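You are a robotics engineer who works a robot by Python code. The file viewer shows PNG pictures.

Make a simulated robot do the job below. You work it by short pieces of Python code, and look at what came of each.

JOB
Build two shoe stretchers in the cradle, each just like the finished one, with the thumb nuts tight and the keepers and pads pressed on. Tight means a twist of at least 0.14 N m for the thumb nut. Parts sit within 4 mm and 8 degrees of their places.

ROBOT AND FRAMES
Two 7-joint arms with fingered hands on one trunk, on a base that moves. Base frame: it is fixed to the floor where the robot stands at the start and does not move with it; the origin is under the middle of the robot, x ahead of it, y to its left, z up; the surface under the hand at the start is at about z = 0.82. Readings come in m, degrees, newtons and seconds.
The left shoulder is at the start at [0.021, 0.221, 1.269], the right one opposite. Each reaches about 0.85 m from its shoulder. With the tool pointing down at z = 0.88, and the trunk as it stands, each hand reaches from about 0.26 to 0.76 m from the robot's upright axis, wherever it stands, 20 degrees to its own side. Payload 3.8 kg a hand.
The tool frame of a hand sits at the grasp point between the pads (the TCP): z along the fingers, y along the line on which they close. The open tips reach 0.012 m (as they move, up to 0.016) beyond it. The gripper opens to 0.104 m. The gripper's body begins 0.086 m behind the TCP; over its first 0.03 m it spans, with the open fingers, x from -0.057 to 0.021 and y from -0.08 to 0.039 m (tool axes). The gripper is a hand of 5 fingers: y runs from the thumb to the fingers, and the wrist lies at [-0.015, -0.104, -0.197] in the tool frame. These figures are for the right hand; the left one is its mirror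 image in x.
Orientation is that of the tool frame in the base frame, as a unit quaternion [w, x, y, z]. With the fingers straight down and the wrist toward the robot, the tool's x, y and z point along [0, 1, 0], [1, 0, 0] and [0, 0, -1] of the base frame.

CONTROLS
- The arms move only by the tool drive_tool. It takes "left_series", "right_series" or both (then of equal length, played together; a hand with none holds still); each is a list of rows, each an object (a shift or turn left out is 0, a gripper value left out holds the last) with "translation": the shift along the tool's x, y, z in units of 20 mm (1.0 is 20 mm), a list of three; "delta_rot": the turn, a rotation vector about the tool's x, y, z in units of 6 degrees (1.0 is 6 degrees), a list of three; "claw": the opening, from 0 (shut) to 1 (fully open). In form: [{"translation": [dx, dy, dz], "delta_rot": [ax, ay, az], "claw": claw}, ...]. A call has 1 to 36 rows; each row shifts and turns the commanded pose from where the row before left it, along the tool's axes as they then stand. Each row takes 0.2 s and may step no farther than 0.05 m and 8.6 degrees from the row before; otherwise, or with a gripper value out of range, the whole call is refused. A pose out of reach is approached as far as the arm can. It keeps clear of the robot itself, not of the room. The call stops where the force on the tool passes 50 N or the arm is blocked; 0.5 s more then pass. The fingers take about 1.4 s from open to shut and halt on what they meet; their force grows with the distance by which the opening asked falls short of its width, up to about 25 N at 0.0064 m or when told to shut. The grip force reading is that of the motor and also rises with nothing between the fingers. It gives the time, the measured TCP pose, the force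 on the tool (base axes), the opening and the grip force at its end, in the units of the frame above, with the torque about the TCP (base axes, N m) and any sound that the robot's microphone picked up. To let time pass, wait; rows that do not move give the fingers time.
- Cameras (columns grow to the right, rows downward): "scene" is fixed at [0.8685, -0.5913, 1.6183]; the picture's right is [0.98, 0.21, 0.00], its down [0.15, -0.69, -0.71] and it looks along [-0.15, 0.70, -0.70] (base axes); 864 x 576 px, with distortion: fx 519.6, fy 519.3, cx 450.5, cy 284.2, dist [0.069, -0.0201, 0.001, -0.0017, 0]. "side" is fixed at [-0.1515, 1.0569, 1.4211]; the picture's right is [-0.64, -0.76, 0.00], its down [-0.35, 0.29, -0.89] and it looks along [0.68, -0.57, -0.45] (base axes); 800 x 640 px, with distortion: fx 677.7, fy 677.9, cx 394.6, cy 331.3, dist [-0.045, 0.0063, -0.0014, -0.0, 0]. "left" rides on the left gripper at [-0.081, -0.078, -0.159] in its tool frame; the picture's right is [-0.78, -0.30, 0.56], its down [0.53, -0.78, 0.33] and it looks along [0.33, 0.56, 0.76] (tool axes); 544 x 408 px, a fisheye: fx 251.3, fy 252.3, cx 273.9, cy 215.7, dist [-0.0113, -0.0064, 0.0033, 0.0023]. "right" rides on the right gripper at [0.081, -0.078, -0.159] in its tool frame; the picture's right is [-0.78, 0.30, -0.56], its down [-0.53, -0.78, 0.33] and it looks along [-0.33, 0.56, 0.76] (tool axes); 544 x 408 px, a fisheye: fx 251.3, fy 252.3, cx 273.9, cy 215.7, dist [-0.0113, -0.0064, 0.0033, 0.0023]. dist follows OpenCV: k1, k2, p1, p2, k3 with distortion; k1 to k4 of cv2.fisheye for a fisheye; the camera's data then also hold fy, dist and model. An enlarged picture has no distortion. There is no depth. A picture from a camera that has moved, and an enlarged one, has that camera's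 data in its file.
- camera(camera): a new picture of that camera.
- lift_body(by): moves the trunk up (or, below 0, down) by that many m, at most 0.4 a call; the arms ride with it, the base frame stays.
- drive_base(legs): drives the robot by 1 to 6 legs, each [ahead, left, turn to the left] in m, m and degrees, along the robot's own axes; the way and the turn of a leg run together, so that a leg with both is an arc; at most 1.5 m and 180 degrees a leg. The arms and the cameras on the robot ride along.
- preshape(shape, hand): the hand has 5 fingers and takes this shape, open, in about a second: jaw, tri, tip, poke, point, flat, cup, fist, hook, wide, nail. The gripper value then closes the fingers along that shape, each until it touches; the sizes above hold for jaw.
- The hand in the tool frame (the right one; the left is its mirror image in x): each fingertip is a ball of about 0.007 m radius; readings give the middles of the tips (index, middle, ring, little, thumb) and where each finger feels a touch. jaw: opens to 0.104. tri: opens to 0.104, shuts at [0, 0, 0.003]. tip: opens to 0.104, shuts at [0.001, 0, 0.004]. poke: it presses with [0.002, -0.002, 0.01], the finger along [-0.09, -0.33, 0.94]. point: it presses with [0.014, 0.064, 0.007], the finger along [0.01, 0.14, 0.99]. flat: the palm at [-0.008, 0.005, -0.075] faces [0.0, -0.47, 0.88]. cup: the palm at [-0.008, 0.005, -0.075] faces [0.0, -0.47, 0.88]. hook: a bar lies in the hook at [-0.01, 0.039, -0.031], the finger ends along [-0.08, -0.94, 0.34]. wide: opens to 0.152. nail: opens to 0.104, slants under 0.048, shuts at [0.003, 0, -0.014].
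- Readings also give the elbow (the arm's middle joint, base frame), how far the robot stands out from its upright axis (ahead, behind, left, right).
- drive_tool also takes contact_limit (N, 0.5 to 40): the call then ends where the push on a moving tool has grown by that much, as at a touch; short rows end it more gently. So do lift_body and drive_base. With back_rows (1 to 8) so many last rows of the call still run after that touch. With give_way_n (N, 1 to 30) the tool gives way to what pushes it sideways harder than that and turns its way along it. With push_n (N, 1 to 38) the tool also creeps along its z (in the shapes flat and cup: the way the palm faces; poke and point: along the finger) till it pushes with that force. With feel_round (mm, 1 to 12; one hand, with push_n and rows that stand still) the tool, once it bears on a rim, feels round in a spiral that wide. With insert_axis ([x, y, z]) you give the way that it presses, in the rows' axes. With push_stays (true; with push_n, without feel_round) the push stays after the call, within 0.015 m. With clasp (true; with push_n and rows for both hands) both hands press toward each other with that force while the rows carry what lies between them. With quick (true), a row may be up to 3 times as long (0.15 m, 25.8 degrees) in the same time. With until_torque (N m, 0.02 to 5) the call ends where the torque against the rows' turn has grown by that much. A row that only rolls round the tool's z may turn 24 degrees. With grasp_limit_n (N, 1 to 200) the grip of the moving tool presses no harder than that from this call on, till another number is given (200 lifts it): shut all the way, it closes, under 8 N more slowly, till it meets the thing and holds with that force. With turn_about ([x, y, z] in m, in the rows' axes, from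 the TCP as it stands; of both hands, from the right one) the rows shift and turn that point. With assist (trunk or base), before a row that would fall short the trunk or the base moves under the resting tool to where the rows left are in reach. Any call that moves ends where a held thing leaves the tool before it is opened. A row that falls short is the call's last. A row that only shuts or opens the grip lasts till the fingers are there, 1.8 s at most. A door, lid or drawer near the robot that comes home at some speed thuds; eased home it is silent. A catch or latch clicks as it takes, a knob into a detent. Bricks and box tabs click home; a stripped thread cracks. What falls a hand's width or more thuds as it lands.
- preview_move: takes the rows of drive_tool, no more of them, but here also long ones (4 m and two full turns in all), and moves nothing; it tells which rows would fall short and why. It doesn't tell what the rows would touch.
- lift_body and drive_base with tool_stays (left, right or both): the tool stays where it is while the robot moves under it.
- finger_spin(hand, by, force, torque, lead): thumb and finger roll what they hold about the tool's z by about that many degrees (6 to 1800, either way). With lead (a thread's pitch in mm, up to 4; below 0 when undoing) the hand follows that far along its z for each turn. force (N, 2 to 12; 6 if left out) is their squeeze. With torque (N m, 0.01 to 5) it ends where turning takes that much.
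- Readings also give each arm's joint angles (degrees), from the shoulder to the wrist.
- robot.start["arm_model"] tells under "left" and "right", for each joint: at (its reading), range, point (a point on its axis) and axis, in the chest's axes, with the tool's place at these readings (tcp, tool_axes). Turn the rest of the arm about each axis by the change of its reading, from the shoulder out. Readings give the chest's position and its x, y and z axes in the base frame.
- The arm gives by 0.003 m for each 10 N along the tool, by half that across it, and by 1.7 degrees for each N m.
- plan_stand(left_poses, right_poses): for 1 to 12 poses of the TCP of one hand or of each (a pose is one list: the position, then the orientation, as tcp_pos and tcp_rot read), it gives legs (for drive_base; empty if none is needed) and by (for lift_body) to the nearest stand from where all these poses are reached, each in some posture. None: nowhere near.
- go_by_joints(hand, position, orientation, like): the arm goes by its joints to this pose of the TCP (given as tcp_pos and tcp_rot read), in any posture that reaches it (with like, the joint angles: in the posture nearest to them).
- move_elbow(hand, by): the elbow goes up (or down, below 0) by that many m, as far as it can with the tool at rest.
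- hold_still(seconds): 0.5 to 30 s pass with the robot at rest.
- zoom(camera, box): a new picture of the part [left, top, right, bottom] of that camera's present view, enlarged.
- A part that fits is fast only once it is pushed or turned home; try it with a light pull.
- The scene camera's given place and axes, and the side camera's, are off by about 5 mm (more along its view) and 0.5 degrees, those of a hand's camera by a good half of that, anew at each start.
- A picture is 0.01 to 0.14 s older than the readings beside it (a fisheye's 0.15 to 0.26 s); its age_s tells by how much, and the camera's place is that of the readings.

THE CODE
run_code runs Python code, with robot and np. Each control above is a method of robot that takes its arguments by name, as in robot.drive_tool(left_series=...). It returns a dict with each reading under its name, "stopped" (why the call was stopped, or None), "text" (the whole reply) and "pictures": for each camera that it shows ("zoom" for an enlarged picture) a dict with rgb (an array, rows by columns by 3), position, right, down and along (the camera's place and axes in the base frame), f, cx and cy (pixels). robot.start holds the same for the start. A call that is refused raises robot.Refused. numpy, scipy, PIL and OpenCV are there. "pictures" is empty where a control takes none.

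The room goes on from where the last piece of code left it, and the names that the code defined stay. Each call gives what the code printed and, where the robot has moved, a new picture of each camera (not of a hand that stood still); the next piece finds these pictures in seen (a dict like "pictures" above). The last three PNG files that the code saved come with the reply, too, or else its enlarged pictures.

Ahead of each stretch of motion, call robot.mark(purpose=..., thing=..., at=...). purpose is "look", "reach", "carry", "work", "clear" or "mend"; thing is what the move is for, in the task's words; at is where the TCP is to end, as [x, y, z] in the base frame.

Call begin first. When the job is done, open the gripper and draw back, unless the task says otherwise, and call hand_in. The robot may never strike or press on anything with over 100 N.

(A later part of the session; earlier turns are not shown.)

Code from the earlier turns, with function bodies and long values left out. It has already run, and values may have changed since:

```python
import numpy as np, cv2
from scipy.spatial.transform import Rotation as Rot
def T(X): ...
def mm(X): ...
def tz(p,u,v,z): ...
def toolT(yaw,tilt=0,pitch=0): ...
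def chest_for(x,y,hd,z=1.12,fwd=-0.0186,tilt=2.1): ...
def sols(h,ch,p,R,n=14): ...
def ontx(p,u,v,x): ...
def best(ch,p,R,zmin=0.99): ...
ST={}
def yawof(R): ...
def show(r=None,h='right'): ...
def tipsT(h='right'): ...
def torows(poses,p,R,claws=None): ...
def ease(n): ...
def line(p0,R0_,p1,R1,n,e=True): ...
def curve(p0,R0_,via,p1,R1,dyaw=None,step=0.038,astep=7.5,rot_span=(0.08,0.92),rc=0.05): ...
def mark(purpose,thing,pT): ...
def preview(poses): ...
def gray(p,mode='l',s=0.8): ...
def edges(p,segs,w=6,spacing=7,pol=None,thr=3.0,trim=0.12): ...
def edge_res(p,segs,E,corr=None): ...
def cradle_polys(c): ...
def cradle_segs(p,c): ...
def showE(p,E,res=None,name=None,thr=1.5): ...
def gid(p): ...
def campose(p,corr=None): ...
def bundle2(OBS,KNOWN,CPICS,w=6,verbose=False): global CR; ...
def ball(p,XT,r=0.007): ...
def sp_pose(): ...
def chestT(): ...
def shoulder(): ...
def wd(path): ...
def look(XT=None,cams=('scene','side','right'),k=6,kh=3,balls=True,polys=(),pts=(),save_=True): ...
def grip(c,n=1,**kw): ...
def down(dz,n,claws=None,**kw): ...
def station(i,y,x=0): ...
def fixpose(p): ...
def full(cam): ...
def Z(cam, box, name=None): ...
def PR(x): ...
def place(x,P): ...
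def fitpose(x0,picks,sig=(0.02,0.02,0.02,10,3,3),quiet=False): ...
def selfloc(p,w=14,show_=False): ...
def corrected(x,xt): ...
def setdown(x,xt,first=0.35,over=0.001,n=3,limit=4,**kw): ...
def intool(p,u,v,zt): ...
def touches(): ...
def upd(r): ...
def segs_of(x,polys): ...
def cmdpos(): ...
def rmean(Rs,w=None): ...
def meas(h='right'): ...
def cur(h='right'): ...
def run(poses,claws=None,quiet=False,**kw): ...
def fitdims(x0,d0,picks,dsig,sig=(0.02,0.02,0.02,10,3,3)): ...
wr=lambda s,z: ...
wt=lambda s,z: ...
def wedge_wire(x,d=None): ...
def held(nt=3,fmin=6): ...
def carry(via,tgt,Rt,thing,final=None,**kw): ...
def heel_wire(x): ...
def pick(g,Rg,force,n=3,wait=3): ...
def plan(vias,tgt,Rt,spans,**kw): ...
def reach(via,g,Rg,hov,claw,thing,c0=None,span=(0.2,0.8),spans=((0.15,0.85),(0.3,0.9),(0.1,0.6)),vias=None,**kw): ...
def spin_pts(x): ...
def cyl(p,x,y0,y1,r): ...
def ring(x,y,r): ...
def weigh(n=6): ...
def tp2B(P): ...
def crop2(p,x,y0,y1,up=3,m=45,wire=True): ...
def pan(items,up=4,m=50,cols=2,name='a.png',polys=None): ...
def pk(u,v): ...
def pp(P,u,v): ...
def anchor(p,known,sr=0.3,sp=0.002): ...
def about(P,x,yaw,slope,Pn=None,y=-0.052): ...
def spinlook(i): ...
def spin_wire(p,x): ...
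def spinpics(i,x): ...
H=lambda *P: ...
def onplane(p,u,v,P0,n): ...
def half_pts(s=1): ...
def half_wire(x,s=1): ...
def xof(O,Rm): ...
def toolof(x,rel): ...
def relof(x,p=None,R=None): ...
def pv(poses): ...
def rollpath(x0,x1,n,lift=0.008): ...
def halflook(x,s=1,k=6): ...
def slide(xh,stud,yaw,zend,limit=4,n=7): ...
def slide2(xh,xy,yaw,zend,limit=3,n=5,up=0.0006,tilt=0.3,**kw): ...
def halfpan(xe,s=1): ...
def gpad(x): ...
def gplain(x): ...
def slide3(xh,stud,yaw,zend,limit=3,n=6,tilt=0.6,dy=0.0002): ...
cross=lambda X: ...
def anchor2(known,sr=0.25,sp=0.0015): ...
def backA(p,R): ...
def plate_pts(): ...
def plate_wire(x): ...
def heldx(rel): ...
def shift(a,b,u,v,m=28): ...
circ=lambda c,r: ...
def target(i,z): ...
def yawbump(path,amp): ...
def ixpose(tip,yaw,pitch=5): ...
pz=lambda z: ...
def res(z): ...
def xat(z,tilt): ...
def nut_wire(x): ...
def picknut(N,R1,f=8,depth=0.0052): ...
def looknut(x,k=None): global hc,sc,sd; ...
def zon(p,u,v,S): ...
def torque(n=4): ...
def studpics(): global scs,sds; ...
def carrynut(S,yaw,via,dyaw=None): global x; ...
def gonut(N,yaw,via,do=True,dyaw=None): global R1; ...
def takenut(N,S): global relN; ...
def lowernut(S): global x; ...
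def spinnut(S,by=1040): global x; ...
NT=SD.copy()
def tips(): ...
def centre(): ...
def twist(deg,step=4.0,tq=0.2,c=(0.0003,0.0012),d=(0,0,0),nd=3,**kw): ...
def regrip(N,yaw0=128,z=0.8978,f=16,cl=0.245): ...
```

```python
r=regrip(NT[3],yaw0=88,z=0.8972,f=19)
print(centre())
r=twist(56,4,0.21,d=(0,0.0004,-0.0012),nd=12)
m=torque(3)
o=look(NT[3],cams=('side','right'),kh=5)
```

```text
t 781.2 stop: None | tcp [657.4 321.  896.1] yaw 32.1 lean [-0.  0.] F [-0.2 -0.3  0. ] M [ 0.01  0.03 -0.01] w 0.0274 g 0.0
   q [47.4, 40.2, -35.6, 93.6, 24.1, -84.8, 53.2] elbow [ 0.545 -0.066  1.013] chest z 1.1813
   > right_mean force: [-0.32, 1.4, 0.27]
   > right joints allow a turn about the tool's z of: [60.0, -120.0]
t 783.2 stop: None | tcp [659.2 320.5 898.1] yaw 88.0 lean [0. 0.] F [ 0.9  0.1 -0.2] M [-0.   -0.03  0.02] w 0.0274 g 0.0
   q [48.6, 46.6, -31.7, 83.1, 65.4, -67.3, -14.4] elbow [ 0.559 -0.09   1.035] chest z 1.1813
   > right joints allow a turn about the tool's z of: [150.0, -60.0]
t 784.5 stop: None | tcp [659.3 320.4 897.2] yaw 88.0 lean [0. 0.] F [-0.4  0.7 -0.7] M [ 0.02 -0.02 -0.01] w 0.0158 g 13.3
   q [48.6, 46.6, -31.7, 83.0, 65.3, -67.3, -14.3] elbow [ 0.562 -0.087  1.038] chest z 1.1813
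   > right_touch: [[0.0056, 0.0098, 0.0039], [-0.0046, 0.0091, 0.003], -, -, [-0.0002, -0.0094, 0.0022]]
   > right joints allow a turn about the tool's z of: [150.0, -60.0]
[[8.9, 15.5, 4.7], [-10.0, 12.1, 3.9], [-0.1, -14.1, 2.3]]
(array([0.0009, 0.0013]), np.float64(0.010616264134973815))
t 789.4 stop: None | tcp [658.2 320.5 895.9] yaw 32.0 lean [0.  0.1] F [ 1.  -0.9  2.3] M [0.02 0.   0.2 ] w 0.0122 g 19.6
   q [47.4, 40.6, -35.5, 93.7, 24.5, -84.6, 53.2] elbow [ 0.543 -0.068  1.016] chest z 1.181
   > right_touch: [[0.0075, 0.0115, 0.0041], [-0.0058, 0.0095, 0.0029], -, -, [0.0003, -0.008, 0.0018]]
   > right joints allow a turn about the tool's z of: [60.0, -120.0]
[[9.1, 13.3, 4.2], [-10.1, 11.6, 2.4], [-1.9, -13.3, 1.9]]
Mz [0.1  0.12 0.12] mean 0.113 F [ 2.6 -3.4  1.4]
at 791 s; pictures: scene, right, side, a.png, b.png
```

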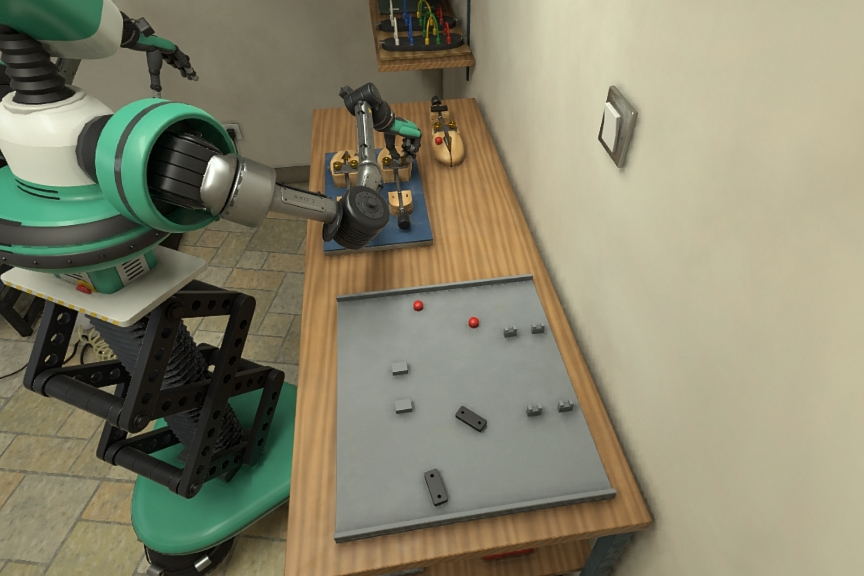

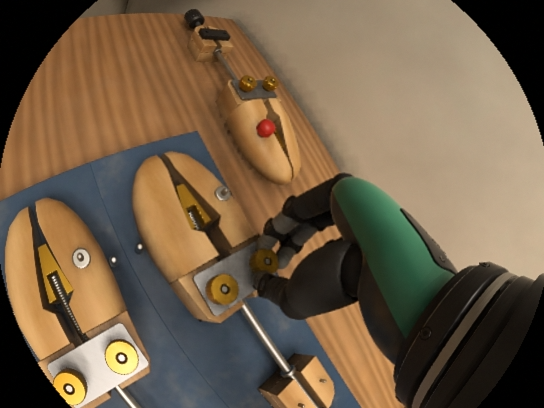

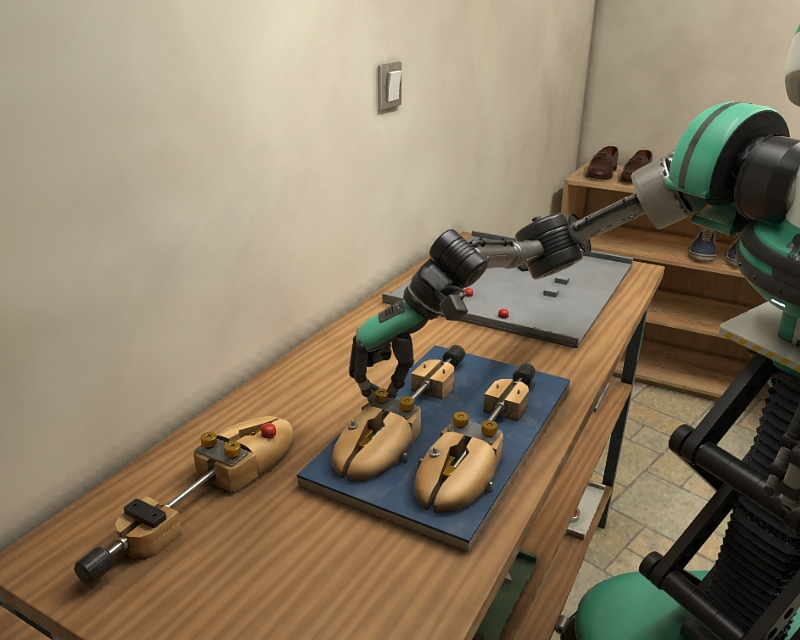

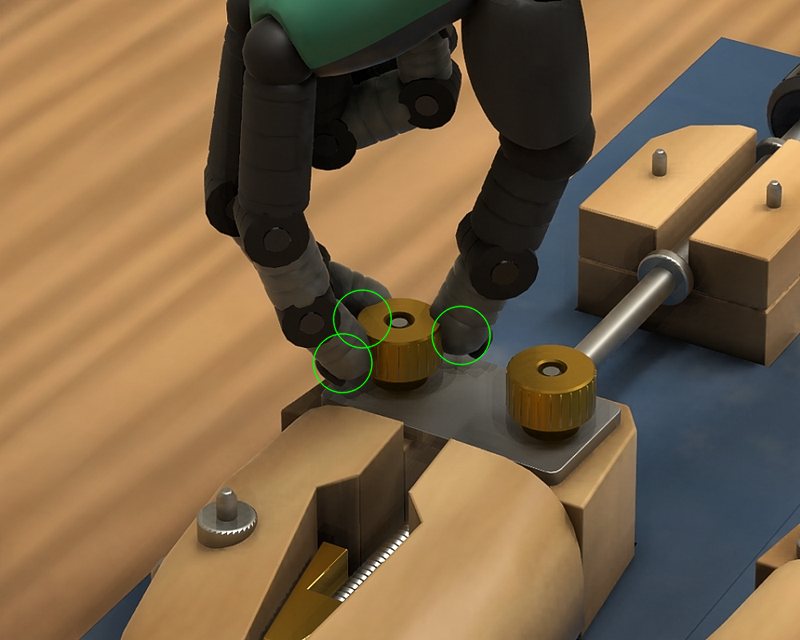

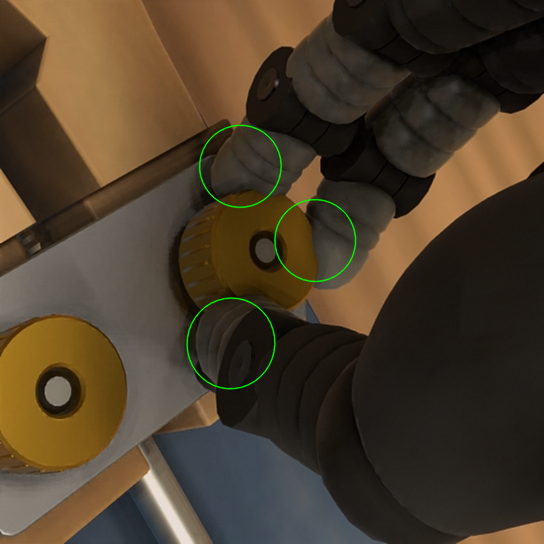

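```python
def nextnut(N,yaw0,zh=0.912,ztop=0.920,do=True):
    p,R=cur(); y0=yawof(R); R1=toolT(yaw0); p1=np.r_[N[:2],zh]-R1@np.array([0.0003,0.0011,0])
    n=int(np.ceil((yaw0-y0)/8.0))+1; path=[(p+[0,0,0.006],R)]
    for k in range(1,n+1):
        s=k/n; e=np.clip((k-2)/(n-3),0,1); e=e*e*(3-2*e)
        z=np.interp(k,[0,1,2,3,n-2,n],[p[2],p[2]+0.013,ztop-0.002,ztop,ztop,zh])
        path.append((np.r_[p[:2]+(p1[:2]-p[:2])*e,z],toolT(y0+(yaw0-y0)*np.clip(k/(n-0.0),0,1))))
    ok=pv(path+[(p1-[0,0,0.014],R1)]+[(p1-[0,0,0.014],toolT(y)) for y in np.arange(yaw0-8,yaw0-100,-8)])
    if ok and do:
        mark('clear','thumb nut',p+[0,0,0.01]); grip(0.26,1)
        mark('reach','thumb nut',np.r_[N[:2],0.898])
        r=run(path+[path[-1]]*2,[0.26]*(len(path)+2))
        global o; o=look(N,cams=('side','right'),kh=4)
    return ok
nextnut(NT[2],140)
```

```text
preview(30): every row is in reach
t 793.3 stop: None | tcp [658.4 320.2 895.9] yaw 32.0 lean [0.  0.1] F [-0.3  0.2 -0.7] M [ 0.01  0.03 -0.02] w 0.0261 g 0.1
   q [47.2, 40.8, -35.3, 93.8, 24.6, -84.6, 53.2] elbow [ 0.547 -0.067  1.018] chest z 1.1811
   > right_mean force: [0.64, -0.29, 0.12]
   > right joints allow a turn about the tool's z of: [60.0, -120.0]
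t 797.0 stop: None | tcp [617.3 322.  911.9] yaw 140.0 lean [ 0. -0.] F [ 0.2 -0.4  0.1] M [ 0.   -0.02 -0.01] w 0.026 g 0.1
   q [61.5, 36.3, -34.4, 62.3, 84.9, -90.7, -70.0] elbow [ 0.554 -0.022  1.057] chest z 1.1811
   > right_mean force: [0.26, -0.41, -0.08]
   > right joints allow a turn about the tool's z of: [150.0, -40.0]
at 797 s; pictures: scene, right, side, a.png, b.png
```

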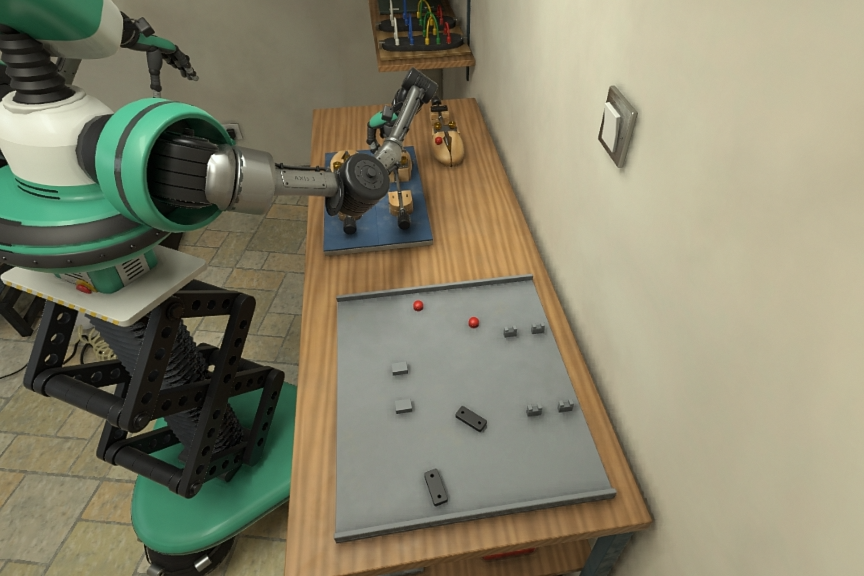

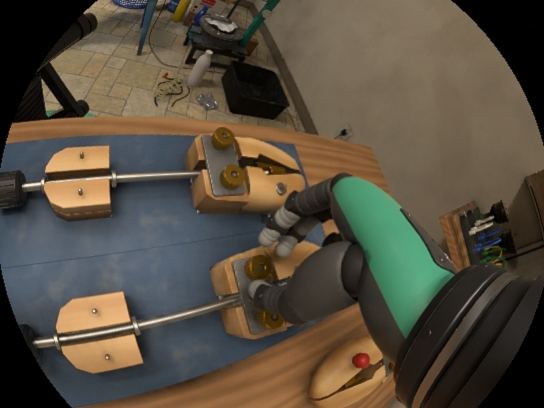

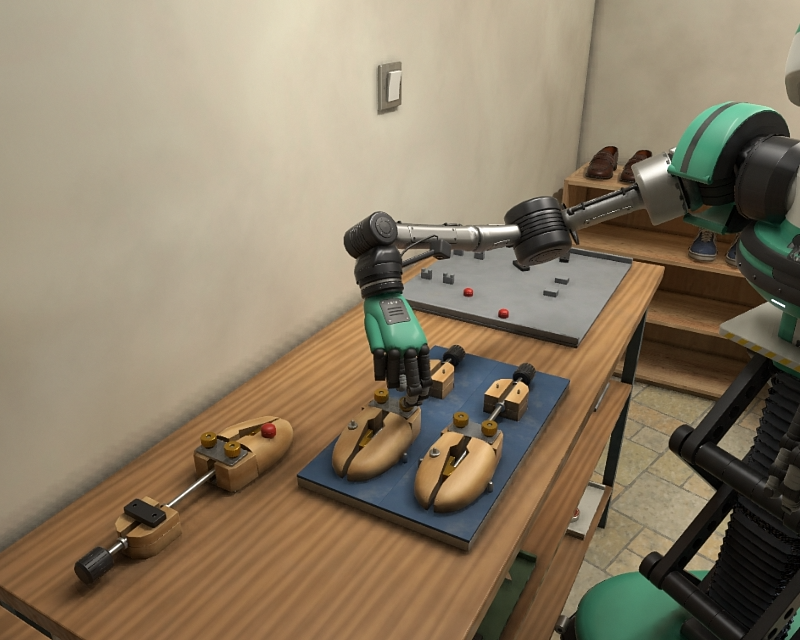

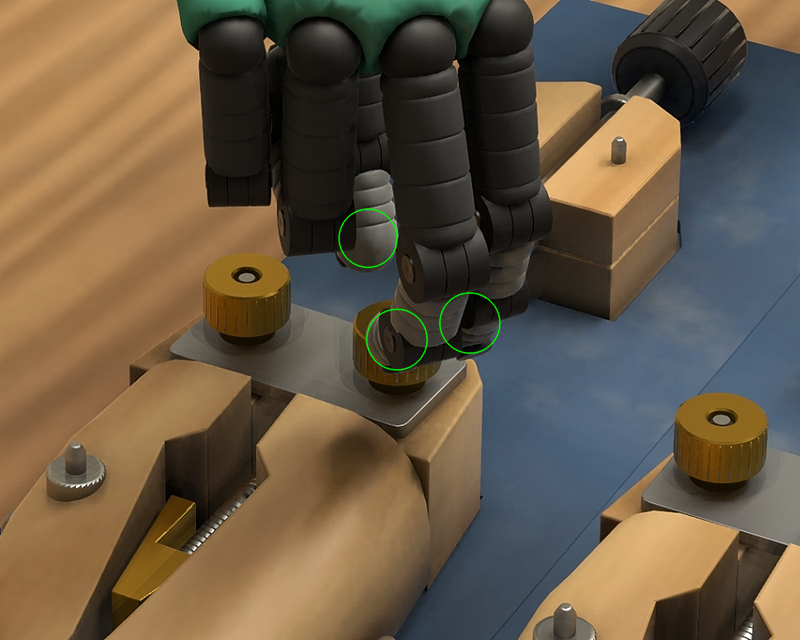

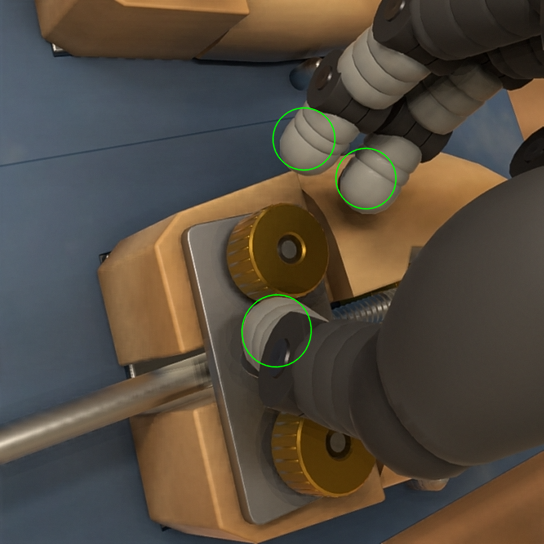

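```python
def takehold(N,yaw0,z=0.8982,f=16):
    p,R=cur(); R1=toolT(yaw0); p1=np.r_[N[:2],z]-R1@np.array([0.0003,0.0011,0])
    r=run(line(p,R,p1+[0,0,0.001],R1,4),[0.26]*4,contact_limit=4)
    if r['stopped']: return False
    r=run([(p1,R1)],[0],grasp_limit_n=f)
    if ST['right_grasp_force']<f-2: r=grip(0,1)
    tips(); t=ST.get('right_touch'); 
    if not(t and all(t[i] is not None for i in (0,1,4))): return False
    c,rad=centre(); print('centre',mm(c),mm(rad)); return np.hypot(*T(ST['right_force'])[:2])<4
X=T(tz(o['right'],290,249,0.8981)); print(mm(X),mm(NT[2]))
N=X.copy(); NT[2]=X
if takehold(N,140):
    mark('work','thumb nut',cur()[0])
    r=twist(90,5,0.19,d=(0,0,-0.0016),nd=14)
o=look(N,cams=('side','right'),kh=5)
```

```text
[692.7  80.5 898.1] [616.7 322.1 898.1]
Traceback (most recent call last):
  File "code263", line 12, in <module>
    if takehold(N,140):
       ~~~~~~~~^^^^^^^
  File "code263", line 3, in takehold
    r=run(line(p,R,p1+[0,0,0.001],R1,4),[0.26]*4,contact_limit=4)
Refused: row 1 steps farther than a row can; nothing moved
at 797 s; pictures: scene, side
```

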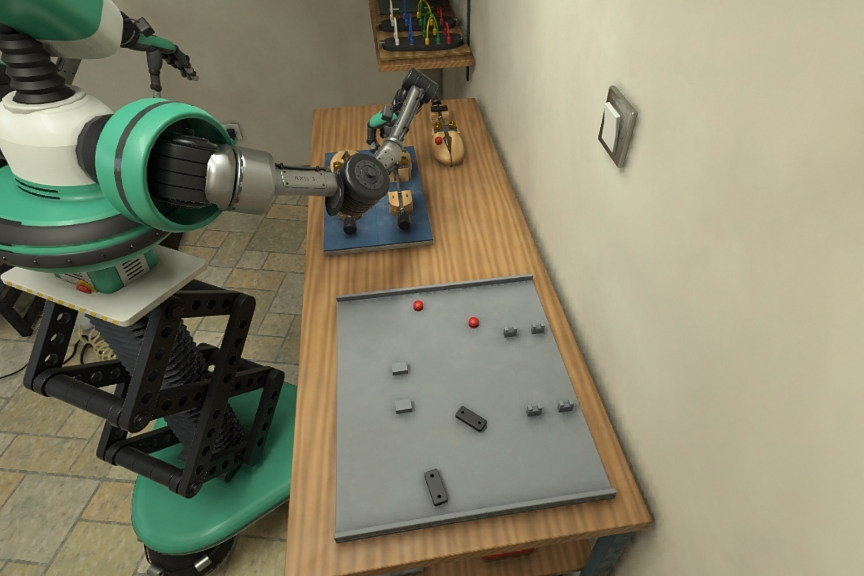

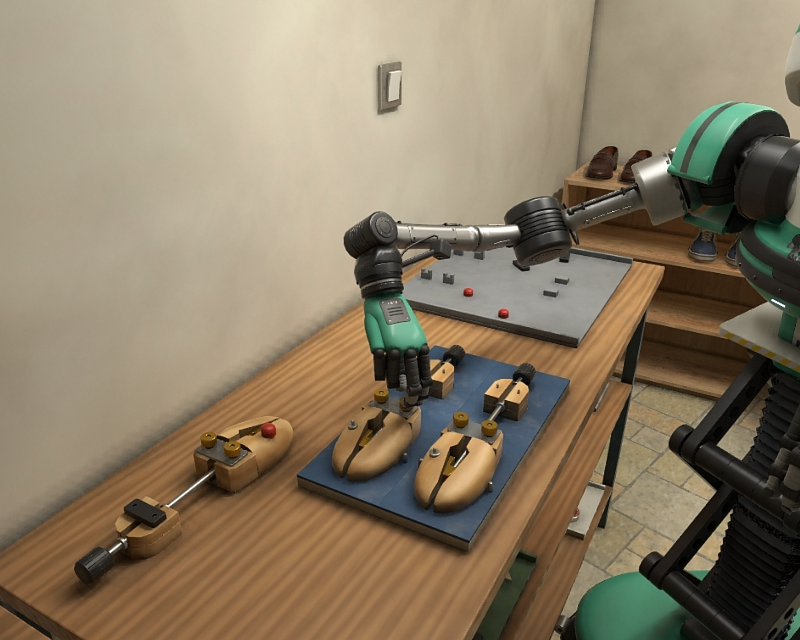

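```python
_th=takehold
def takehold(N,yaw0,z=0.8982,f=16):
    assert np.linalg.norm(cur()[0][:2]-N[:2])<0.006
    return _th(N,yaw0,z,f)
print(cur()[0],meas()[0])
X=tz(o['right'],290,249,0.8981); print(mm(X))
assert np.linalg.norm(X[:2]-[0.6167,0.3221])<0.003 and np.linalg.norm(cur()[0]-meas()[0])<0.001
N=X.copy(); NT[2]=X
if takehold(N,140):
    mark('work','thumb nut',cur()[0])
    r=twist(90,5,0.19,d=(0,0,-0.0016),nd=14)
o=look(N,cams=('side','right'),kh=5)
```

```text
[0.6173 0.322  0.9119] [0.6166 0.3226 0.9116]
[617.6 323.9 898.1]
t 798.1 stop: None | tcp [618.8 323.3 899.7] yaw 140.0 lean [ 0. -0.] F [-0.4 -0.8  0.3] M [ 0.    0.01 -0.02] w 0.026 g 0.2
   q [61.1, 35.7, -34.7, 61.0, 84.5, -89.8, -71.2] elbow [ 0.553 -0.021  1.051] chest z 1.1811
   > right joints allow a turn about the tool's z of: [220.0, -30.0]
t 798.8 stop: None | tcp [618.5 323.2 897.8] yaw 140.0 lean [-0. -0.] F [-1.4  1.   0.6] M [-0.02 -0.   -0.01] w 0.0111 g 5.3
   q [60.8, 35.8, -34.6, 61.1, 84.5, -89.6, -71.2] elbow [ 0.553 -0.021  1.055] chest z 1.1811
   > right_touch: [[0.007, 0.0097, 0.0045], [-0.0056, 0.0097, 0.0046], -, -, [0.0006, -0.0099, 0.0041]]
   > right joints allow a turn about the tool's z of: [220.0, -30.0]
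t 800.1 stop: None | tcp [618.5 323.2 897.7] yaw 140.0 lean [ 0. -0.] F [ 1.9 -1.1  0.7] M [-0.02  0.01  0.  ] w 0.0129 g 11.0
   q [60.8, 35.7, -34.6, 61.1, 84.4, -89.6, -71.2] elbow [ 0.551 -0.021  1.053] chest z 1.1811
   > right_mean force: [0.92, 0.25, 0.13]
   > right_touch: [[0.007, 0.0097, 0.0038], [-0.005, 0.0103, 0.0036], -, -, [0.0007, -0.0084, 0.003]]
   > right joints allow a turn about the tool's z of: [220.0, -30.0]
[[6.8, 15.1, 5.4], [-9.5, 12.6, 3.6], [0.3, -13.8, 3.3]]
centre [0.6 1.8] 10.2
t 804.1 stop: None | tcp [616.5 322.  896.6] yaw 50.0 lean [ 0. -0.] F [-0.1 -3.9  0.9] M [0.01 0.01 0.03] w 0.0129 g 15.8
   q [44.4, 43.5, -35.3, 100.2, 32.2, -79.0, 41.0] elbow [ 0.549 -0.087  1.013] chest z 1.1809
   > right_touch: [[0.0079, 0.0099, 0.0042], [-0.0051, 0.0088, 0.0044], -, -, [-0.0001, -0.0085, 0.0034]]
   > right joints allow a turn about the tool's z of: [130.0, -120.0]
[[8.6, 14.5, 3.3], [-10.3, 11.5, 2.7], [-0.9, -13.7, 3.3]]
at 804 s; pictures: scene, right, side, a.png, b.png
```

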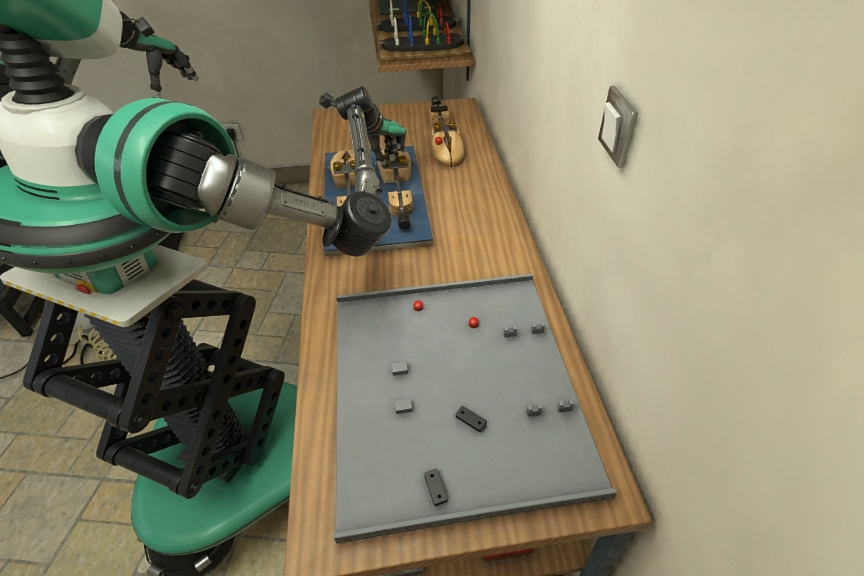

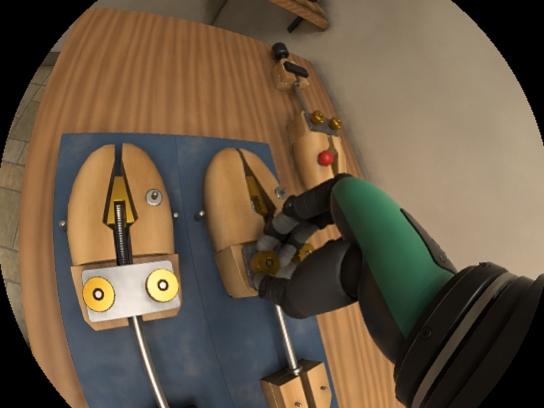

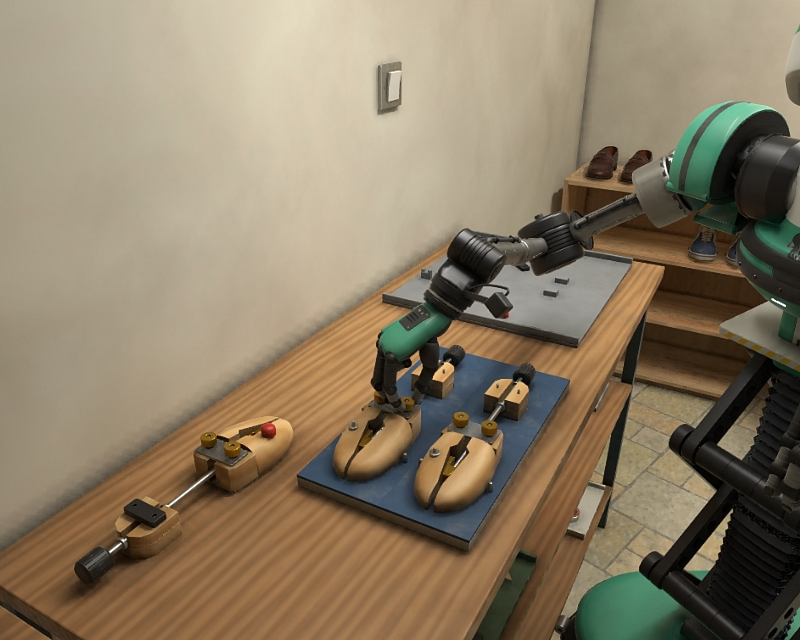

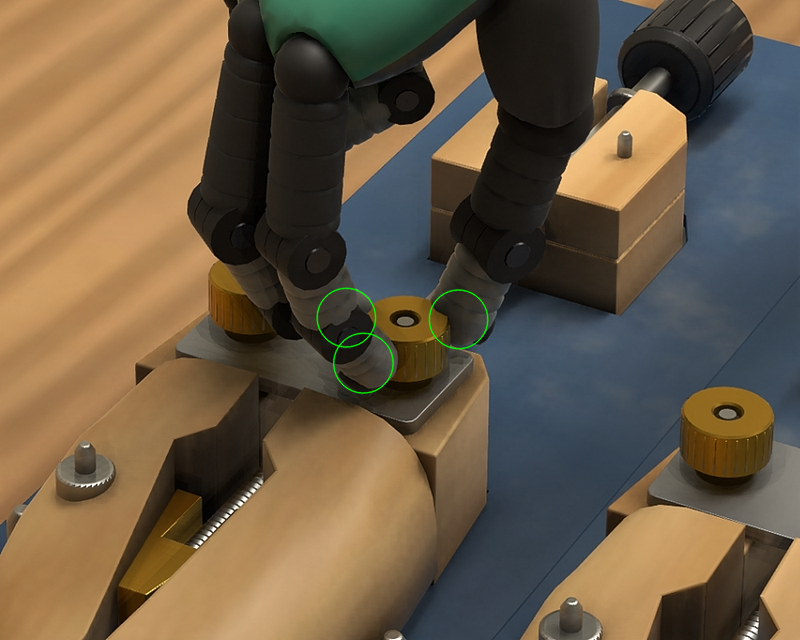

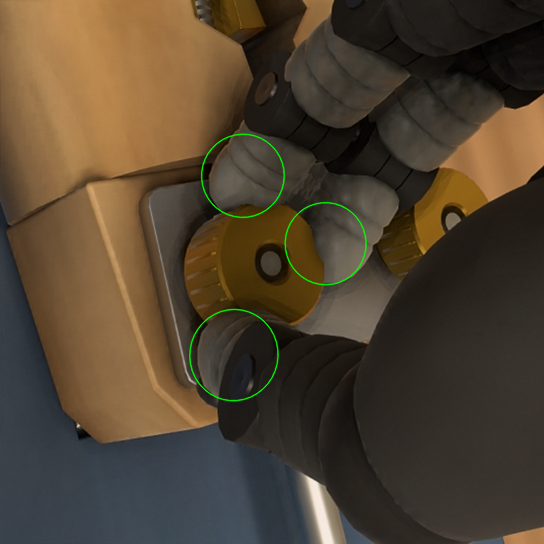

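```python
N=np.array([0.6173,0.3232,0.8981])
r=regrip(N,yaw0=140,z=0.898,f=17)
print(centre())
r=twist(92,4,0.20,d=(0,0,-0.0016),nd=16)
m=torque(2)
o=look(N,cams=('side','right'),kh=5)
```

```text
t 805.8 stop: None | tcp [616.5 322.3 896.8] yaw 50.0 lean [ 0. -0.] F [-0.9 -0.4  0.6] M [ 0.01  0.01 -0.01] w 0.0245 g 0.1
   q [44.6, 43.3, -35.3, 100.0, 32.2, -78.9, 41.0] elbow [ 0.551 -0.083  1.018] chest z 1.1814
   > right_mean force: [0.73, -1.22, 0.72]
   > right_touch: [[0.0093, 0.02, 0.0121], -, -, -, -]
   > right joints allow a turn about the tool's z of: [130.0, -120.0]
t 808.7 stop: None | tcp [617.5 322.9 898.5] yaw 140.0 lean [-0. -0.] F [-0.2  0.2  0.8] M [-0.   -0.03 -0.02] w 0.0249 g 0.1
   q [61.2, 36.1, -36.0, 61.0, 85.5, -88.9, -71.3] elbow [ 0.553 -0.022  1.056] chest z 1.1814
   > right joints allow a turn about the tool's z of: [220.0, -30.0]
t 810.2 stop: None | tcp [618.2 322.8 897.8] yaw 140.0 lean [-0. -0.] F [-1.1 -1.   0.5] M [0.02 0.06 0.08] w 0.0127 g 11.6
   q [61.3, 36.1, -36.0, 60.7, 85.5, -88.9, -71.4] elbow [ 0.553 -0.021  1.057] chest z 1.1814
   > right_touch: [[0.0059, 0.0104, 0.0045], [-0.0069, 0.0088, 0.0047], -, -, [-0.0004, -0.0092, 0.0021]]
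   > right joints allow a turn about the tool's z of: [220.0, -30.0]
[[8.6, 13.8, 3.9], [-9.2, 11.6, 4.6], [-0.5, -14.0, 3.6]]
(array([0.0013, 0.0012]), np.float64(0.010775108794148362))
t 817.7 stop: None | tcp [616.8 323.1 896.1] yaw 48.0 lean [-0.  0.] F [2.8 4.2 0.4] M [0.03 0.02 0.05] w 0.0057 g 16.7
   q [45.2, 43.6, -36.2, 100.0, 31.7, -79.1, 43.5] elbow [ 0.548 -0.085  1.021] chest z 1.1804
   > right_touch: [-, [-0.0073, 0.0021, 0.0026], -, -, -]
   > right joints allow a turn about the tool's z of: [60.0, -130.0]
[[6.9, 5.6, 2.2], [-10.3, 5.9, 2.5], [11.6, 3.5, -2.1]]
Mz [0.01 0.03] mean 0.020 F [2.2 4.2 1.1]
at 819 s; pictures: scene, right, side, a.png, b.png
```

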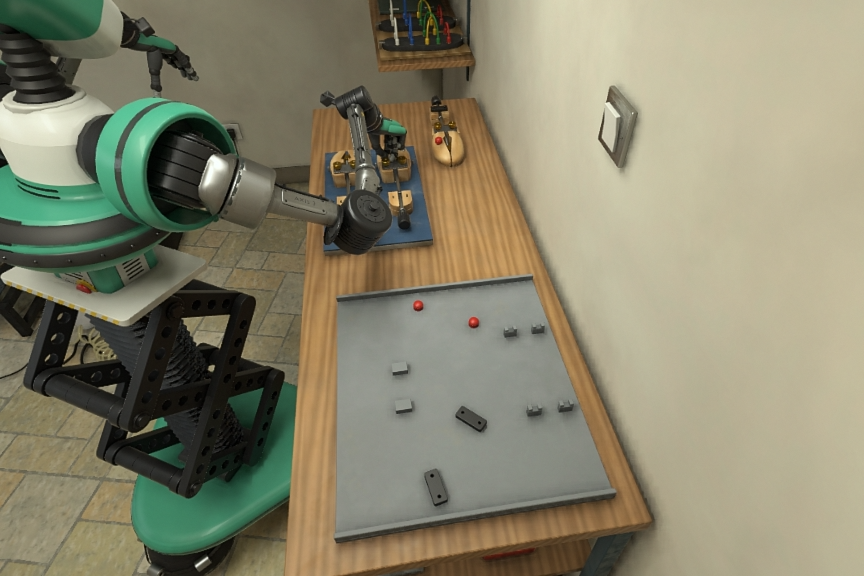

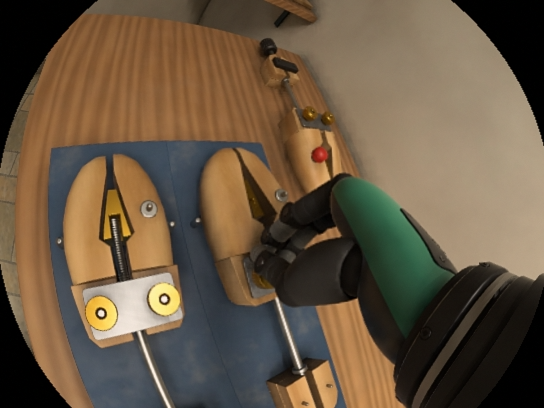

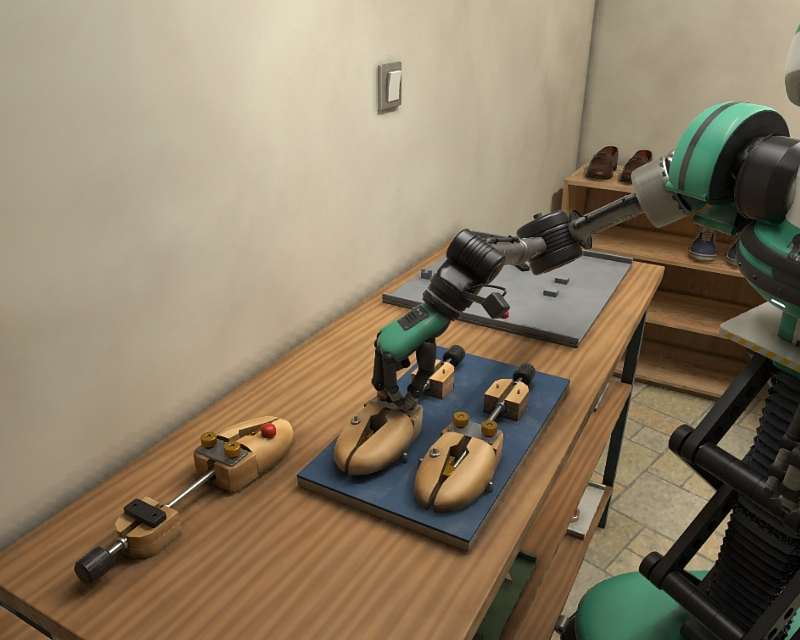

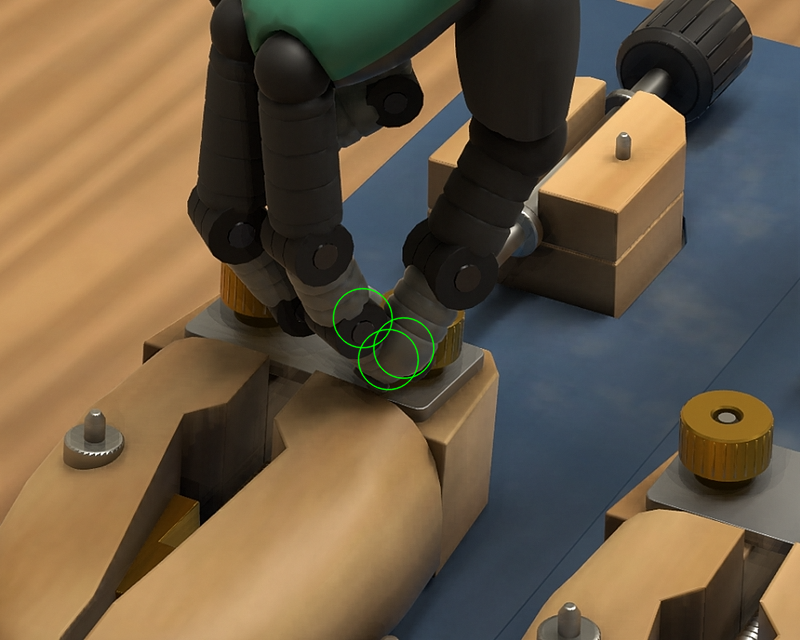

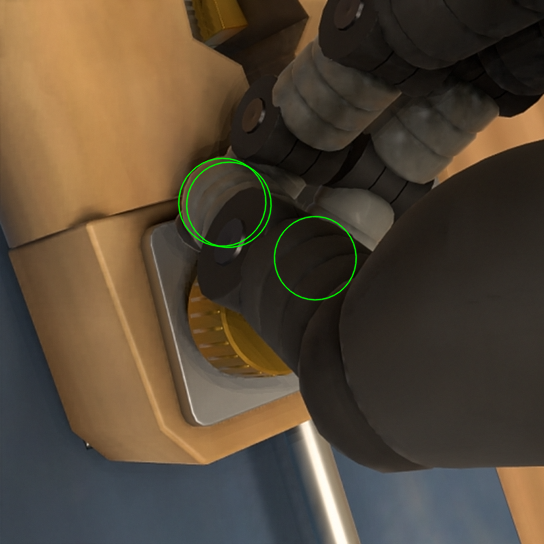

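```python
p,R=cur(); d=np.array([0.0040,0.0068,0])
mark('mend','toe halves',p+d)
r=run([(p+d*k/7,R) for k in range(1,8)]+[(p+d,R)]*2,contact_limit=6); tips()
o=look(N,cams=('side','right'),kh=4)
```

```text
t 820.9 stop: None | tcp [620.9 330.2 896.2] yaw 48.0 lean [-0.   0.1] F [ 3.2  0.3 -0.1] M [ 0.07 -0.02  0.  ] w 0.0009 g 17.7
   q [46.3, 42.5, -36.5, 97.8, 31.6, -78.7, 42.5] elbow [ 0.549 -0.078  1.021] chest z 1.1804
   > right_mean force: [2.17, 2.45, 0.34]
   > right_touch: [-, [-0.0068, -0.0024, 0.0021], -, -, -]
   > right joints allow a turn about the tool's z of: [120.0, -120.0]
[[7.1, 6.1, 4.4], [-9.8, 1.8, 2.5], [10.1, 3.2, -1.4]]
at 821 s; pictures: scene, right, side, a.png, b.png
```

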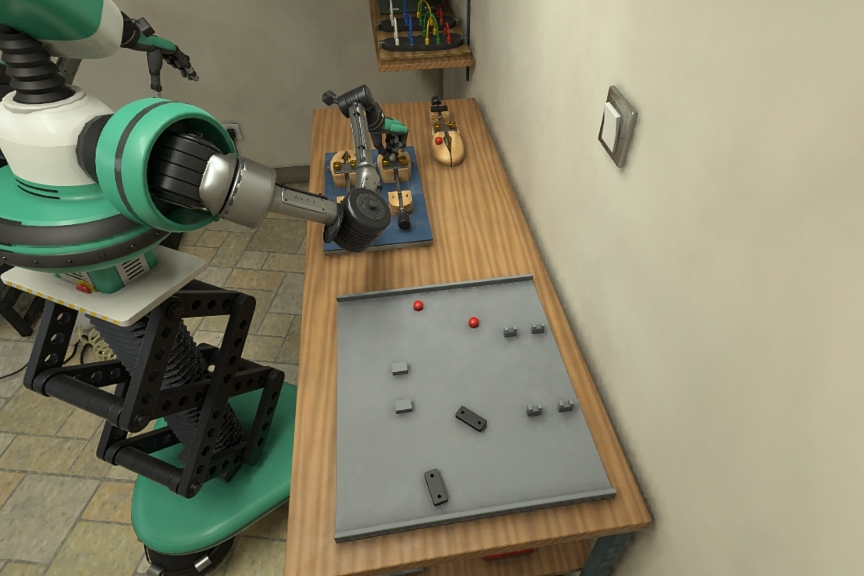

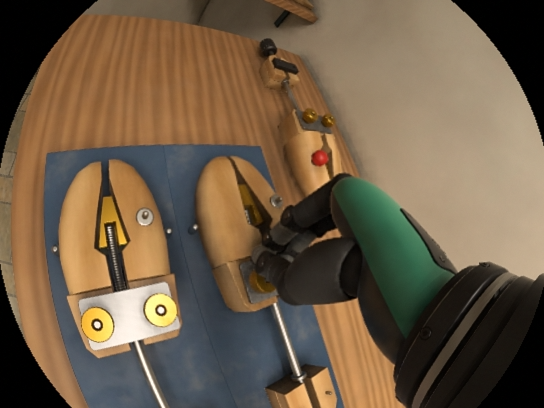

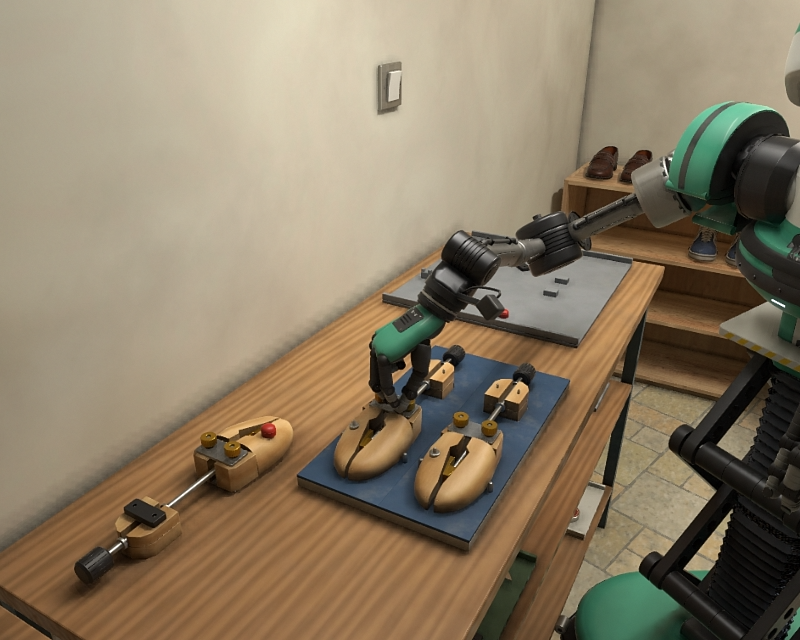

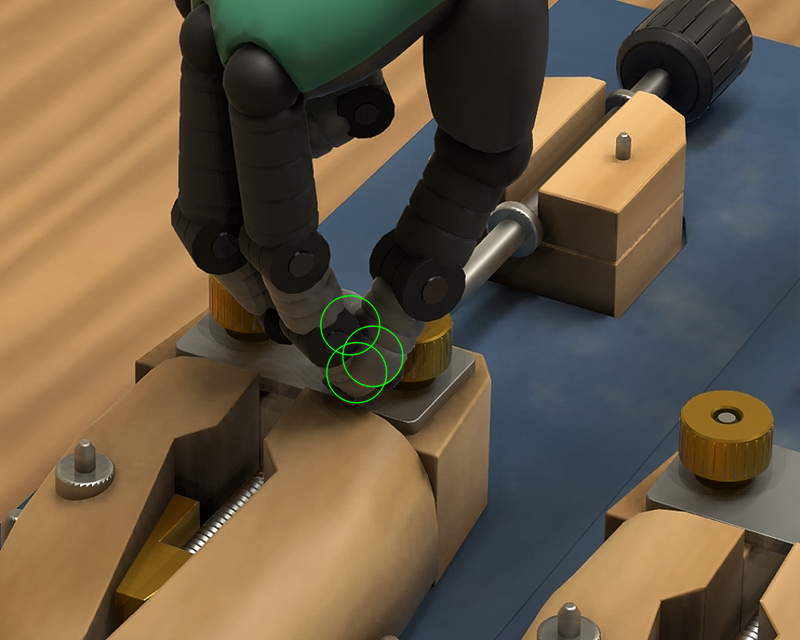

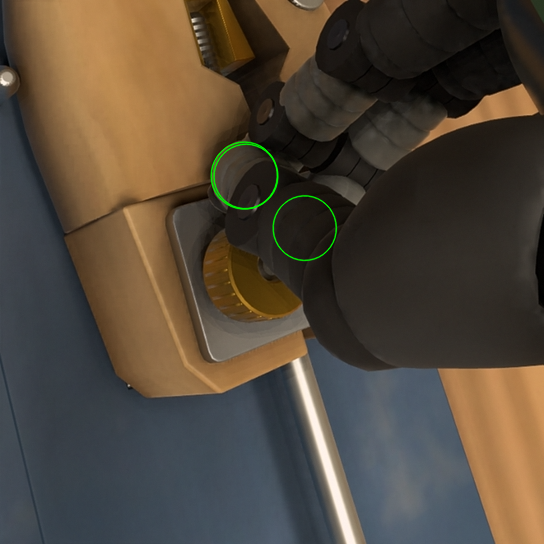

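```python
p,R=cur(); d=np.array([0.0045,0.002,0])
R1=toolT(132); p1=np.r_[0.6171,0.3228,0.912]-R1@np.array([0.0003,0.0011,0])
mark('mend','thumb nut',p1)
r=run([(p+d*0.5+[0,0,0.0005],R),(p+d+[0,0,0.002],R),(p+d*1.2+[0,0,0.006],R),(p+d*1.2+[0,0,0.013],R),(p+d+[0,0,0.021],R)],contact_limit=6)
if not r['stopped']:
    p,R=cur()
    path=line(p,R,np.r_[p1[:2],0.916],R1,11,e=False)+[(p1,R1)]*3
    r=run(path,[0.26]*len(path)); tips()
    o=look(N,cams=('side','right'),kh=4)
```

```text
t 822.0 stop: stopped in row 3 (right hand): the held thing left the tool; the commanded pose is now the measured one | tcp [623.9 331.2 898.9] yaw 48.0 lean [-0.   0.1] F [4.  0.4 1.2] M [0.02 0.02 0.04] w 0.0003 g 16.7
   q [46.5, 42.3, -36.4, 97.3, 31.7, -78.5, 42.1] elbow [ 0.551 -0.077  1.016] chest z 1.1805
   > right_touch: [-, [-0.0055, -0.0048, 0.003], -, -, -]
   > right joints allow a turn about the tool's z of: [120.0, -120.0]
   > stopped in row 3 (right hand): the held thing left the tool; the commanded pose is now the measured one
at 822 s; pictures: scene, side
```

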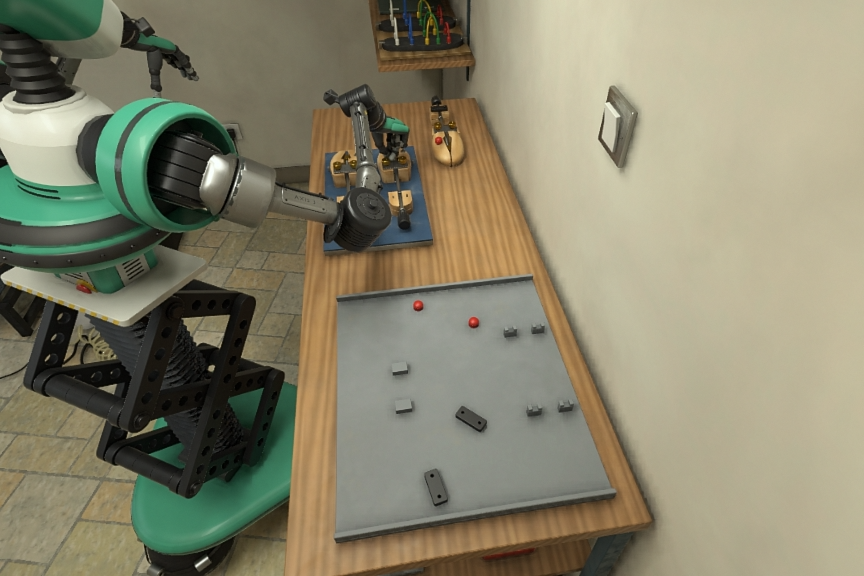

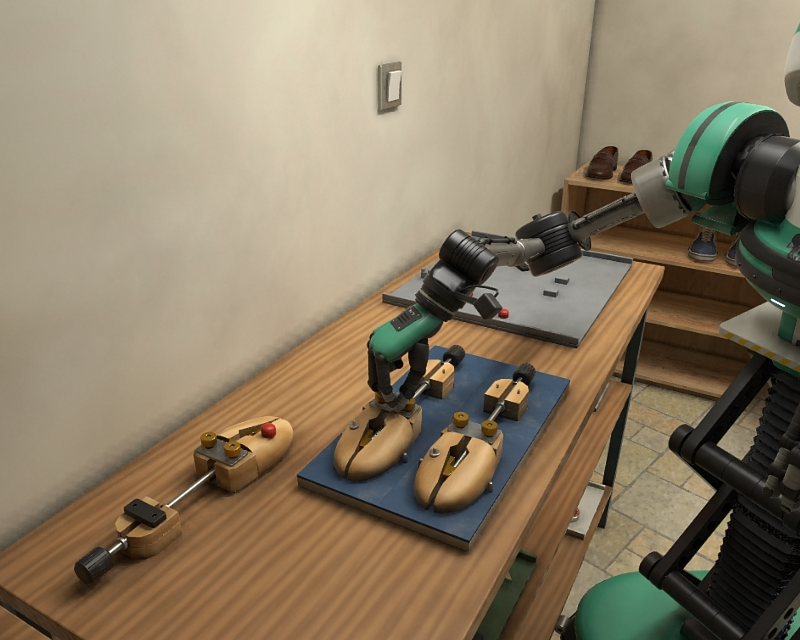

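```python
p,R=cur()
r=run([(p+[0.0005,0,0.003],R),(p+[0.001,0,0.008],R),(p+[0,0,0.014],R),(p+[0,0,0.020],R)],contact_limit=6)
if not r['stopped']:
    p,R=cur()
    path=line(p,R,np.r_[p1[:2],0.916],R1,11,e=False)+[(p1,R1)]*3
    r=run(path,[0.26]*len(path)); tips()
o=look(N,cams=('side','right'),kh=4)
```

```text
t 824.0 stop: None | tcp [624.2 331.  918.5] yaw 48.0 lean [0.  0.1] F [-0.8 -0.3  0.2] M [ 0.03 -0.01 -0.01] w 0.0002 g 17.9
   q [48.2, 42.4, -35.6, 98.0, 32.9, -81.0, 41.4] elbow [ 0.551 -0.073  1.022] chest z 1.1805
   > right joints allow a turn about the tool's z of: [60.0, -120.0]
t 826.8 stop: None | tcp [618.3 322.6 911.9] yaw 132.0 lean [-0. -0.] F [-0.4  0.1 -0.7] M [ 0.    0.03 -0.01] w 0.027 g 0.1
   q [58.7, 38.8, -34.0, 67.6, 84.6, -85.6, -61.6] elbow [ 0.559 -0.035  1.05 ] chest z 1.1805
   > right_mean force: [0.19, 0.0, 0.05]
   > right joints allow a turn about the tool's z of: [210.0, -40.0]
[[9.2, 20.5, 3.2], [-8.0, 20.9, 4.1], [0.2, -22.4, 2.6]]
at 827 s; pictures: scene, right, side, a.png, b.png
```

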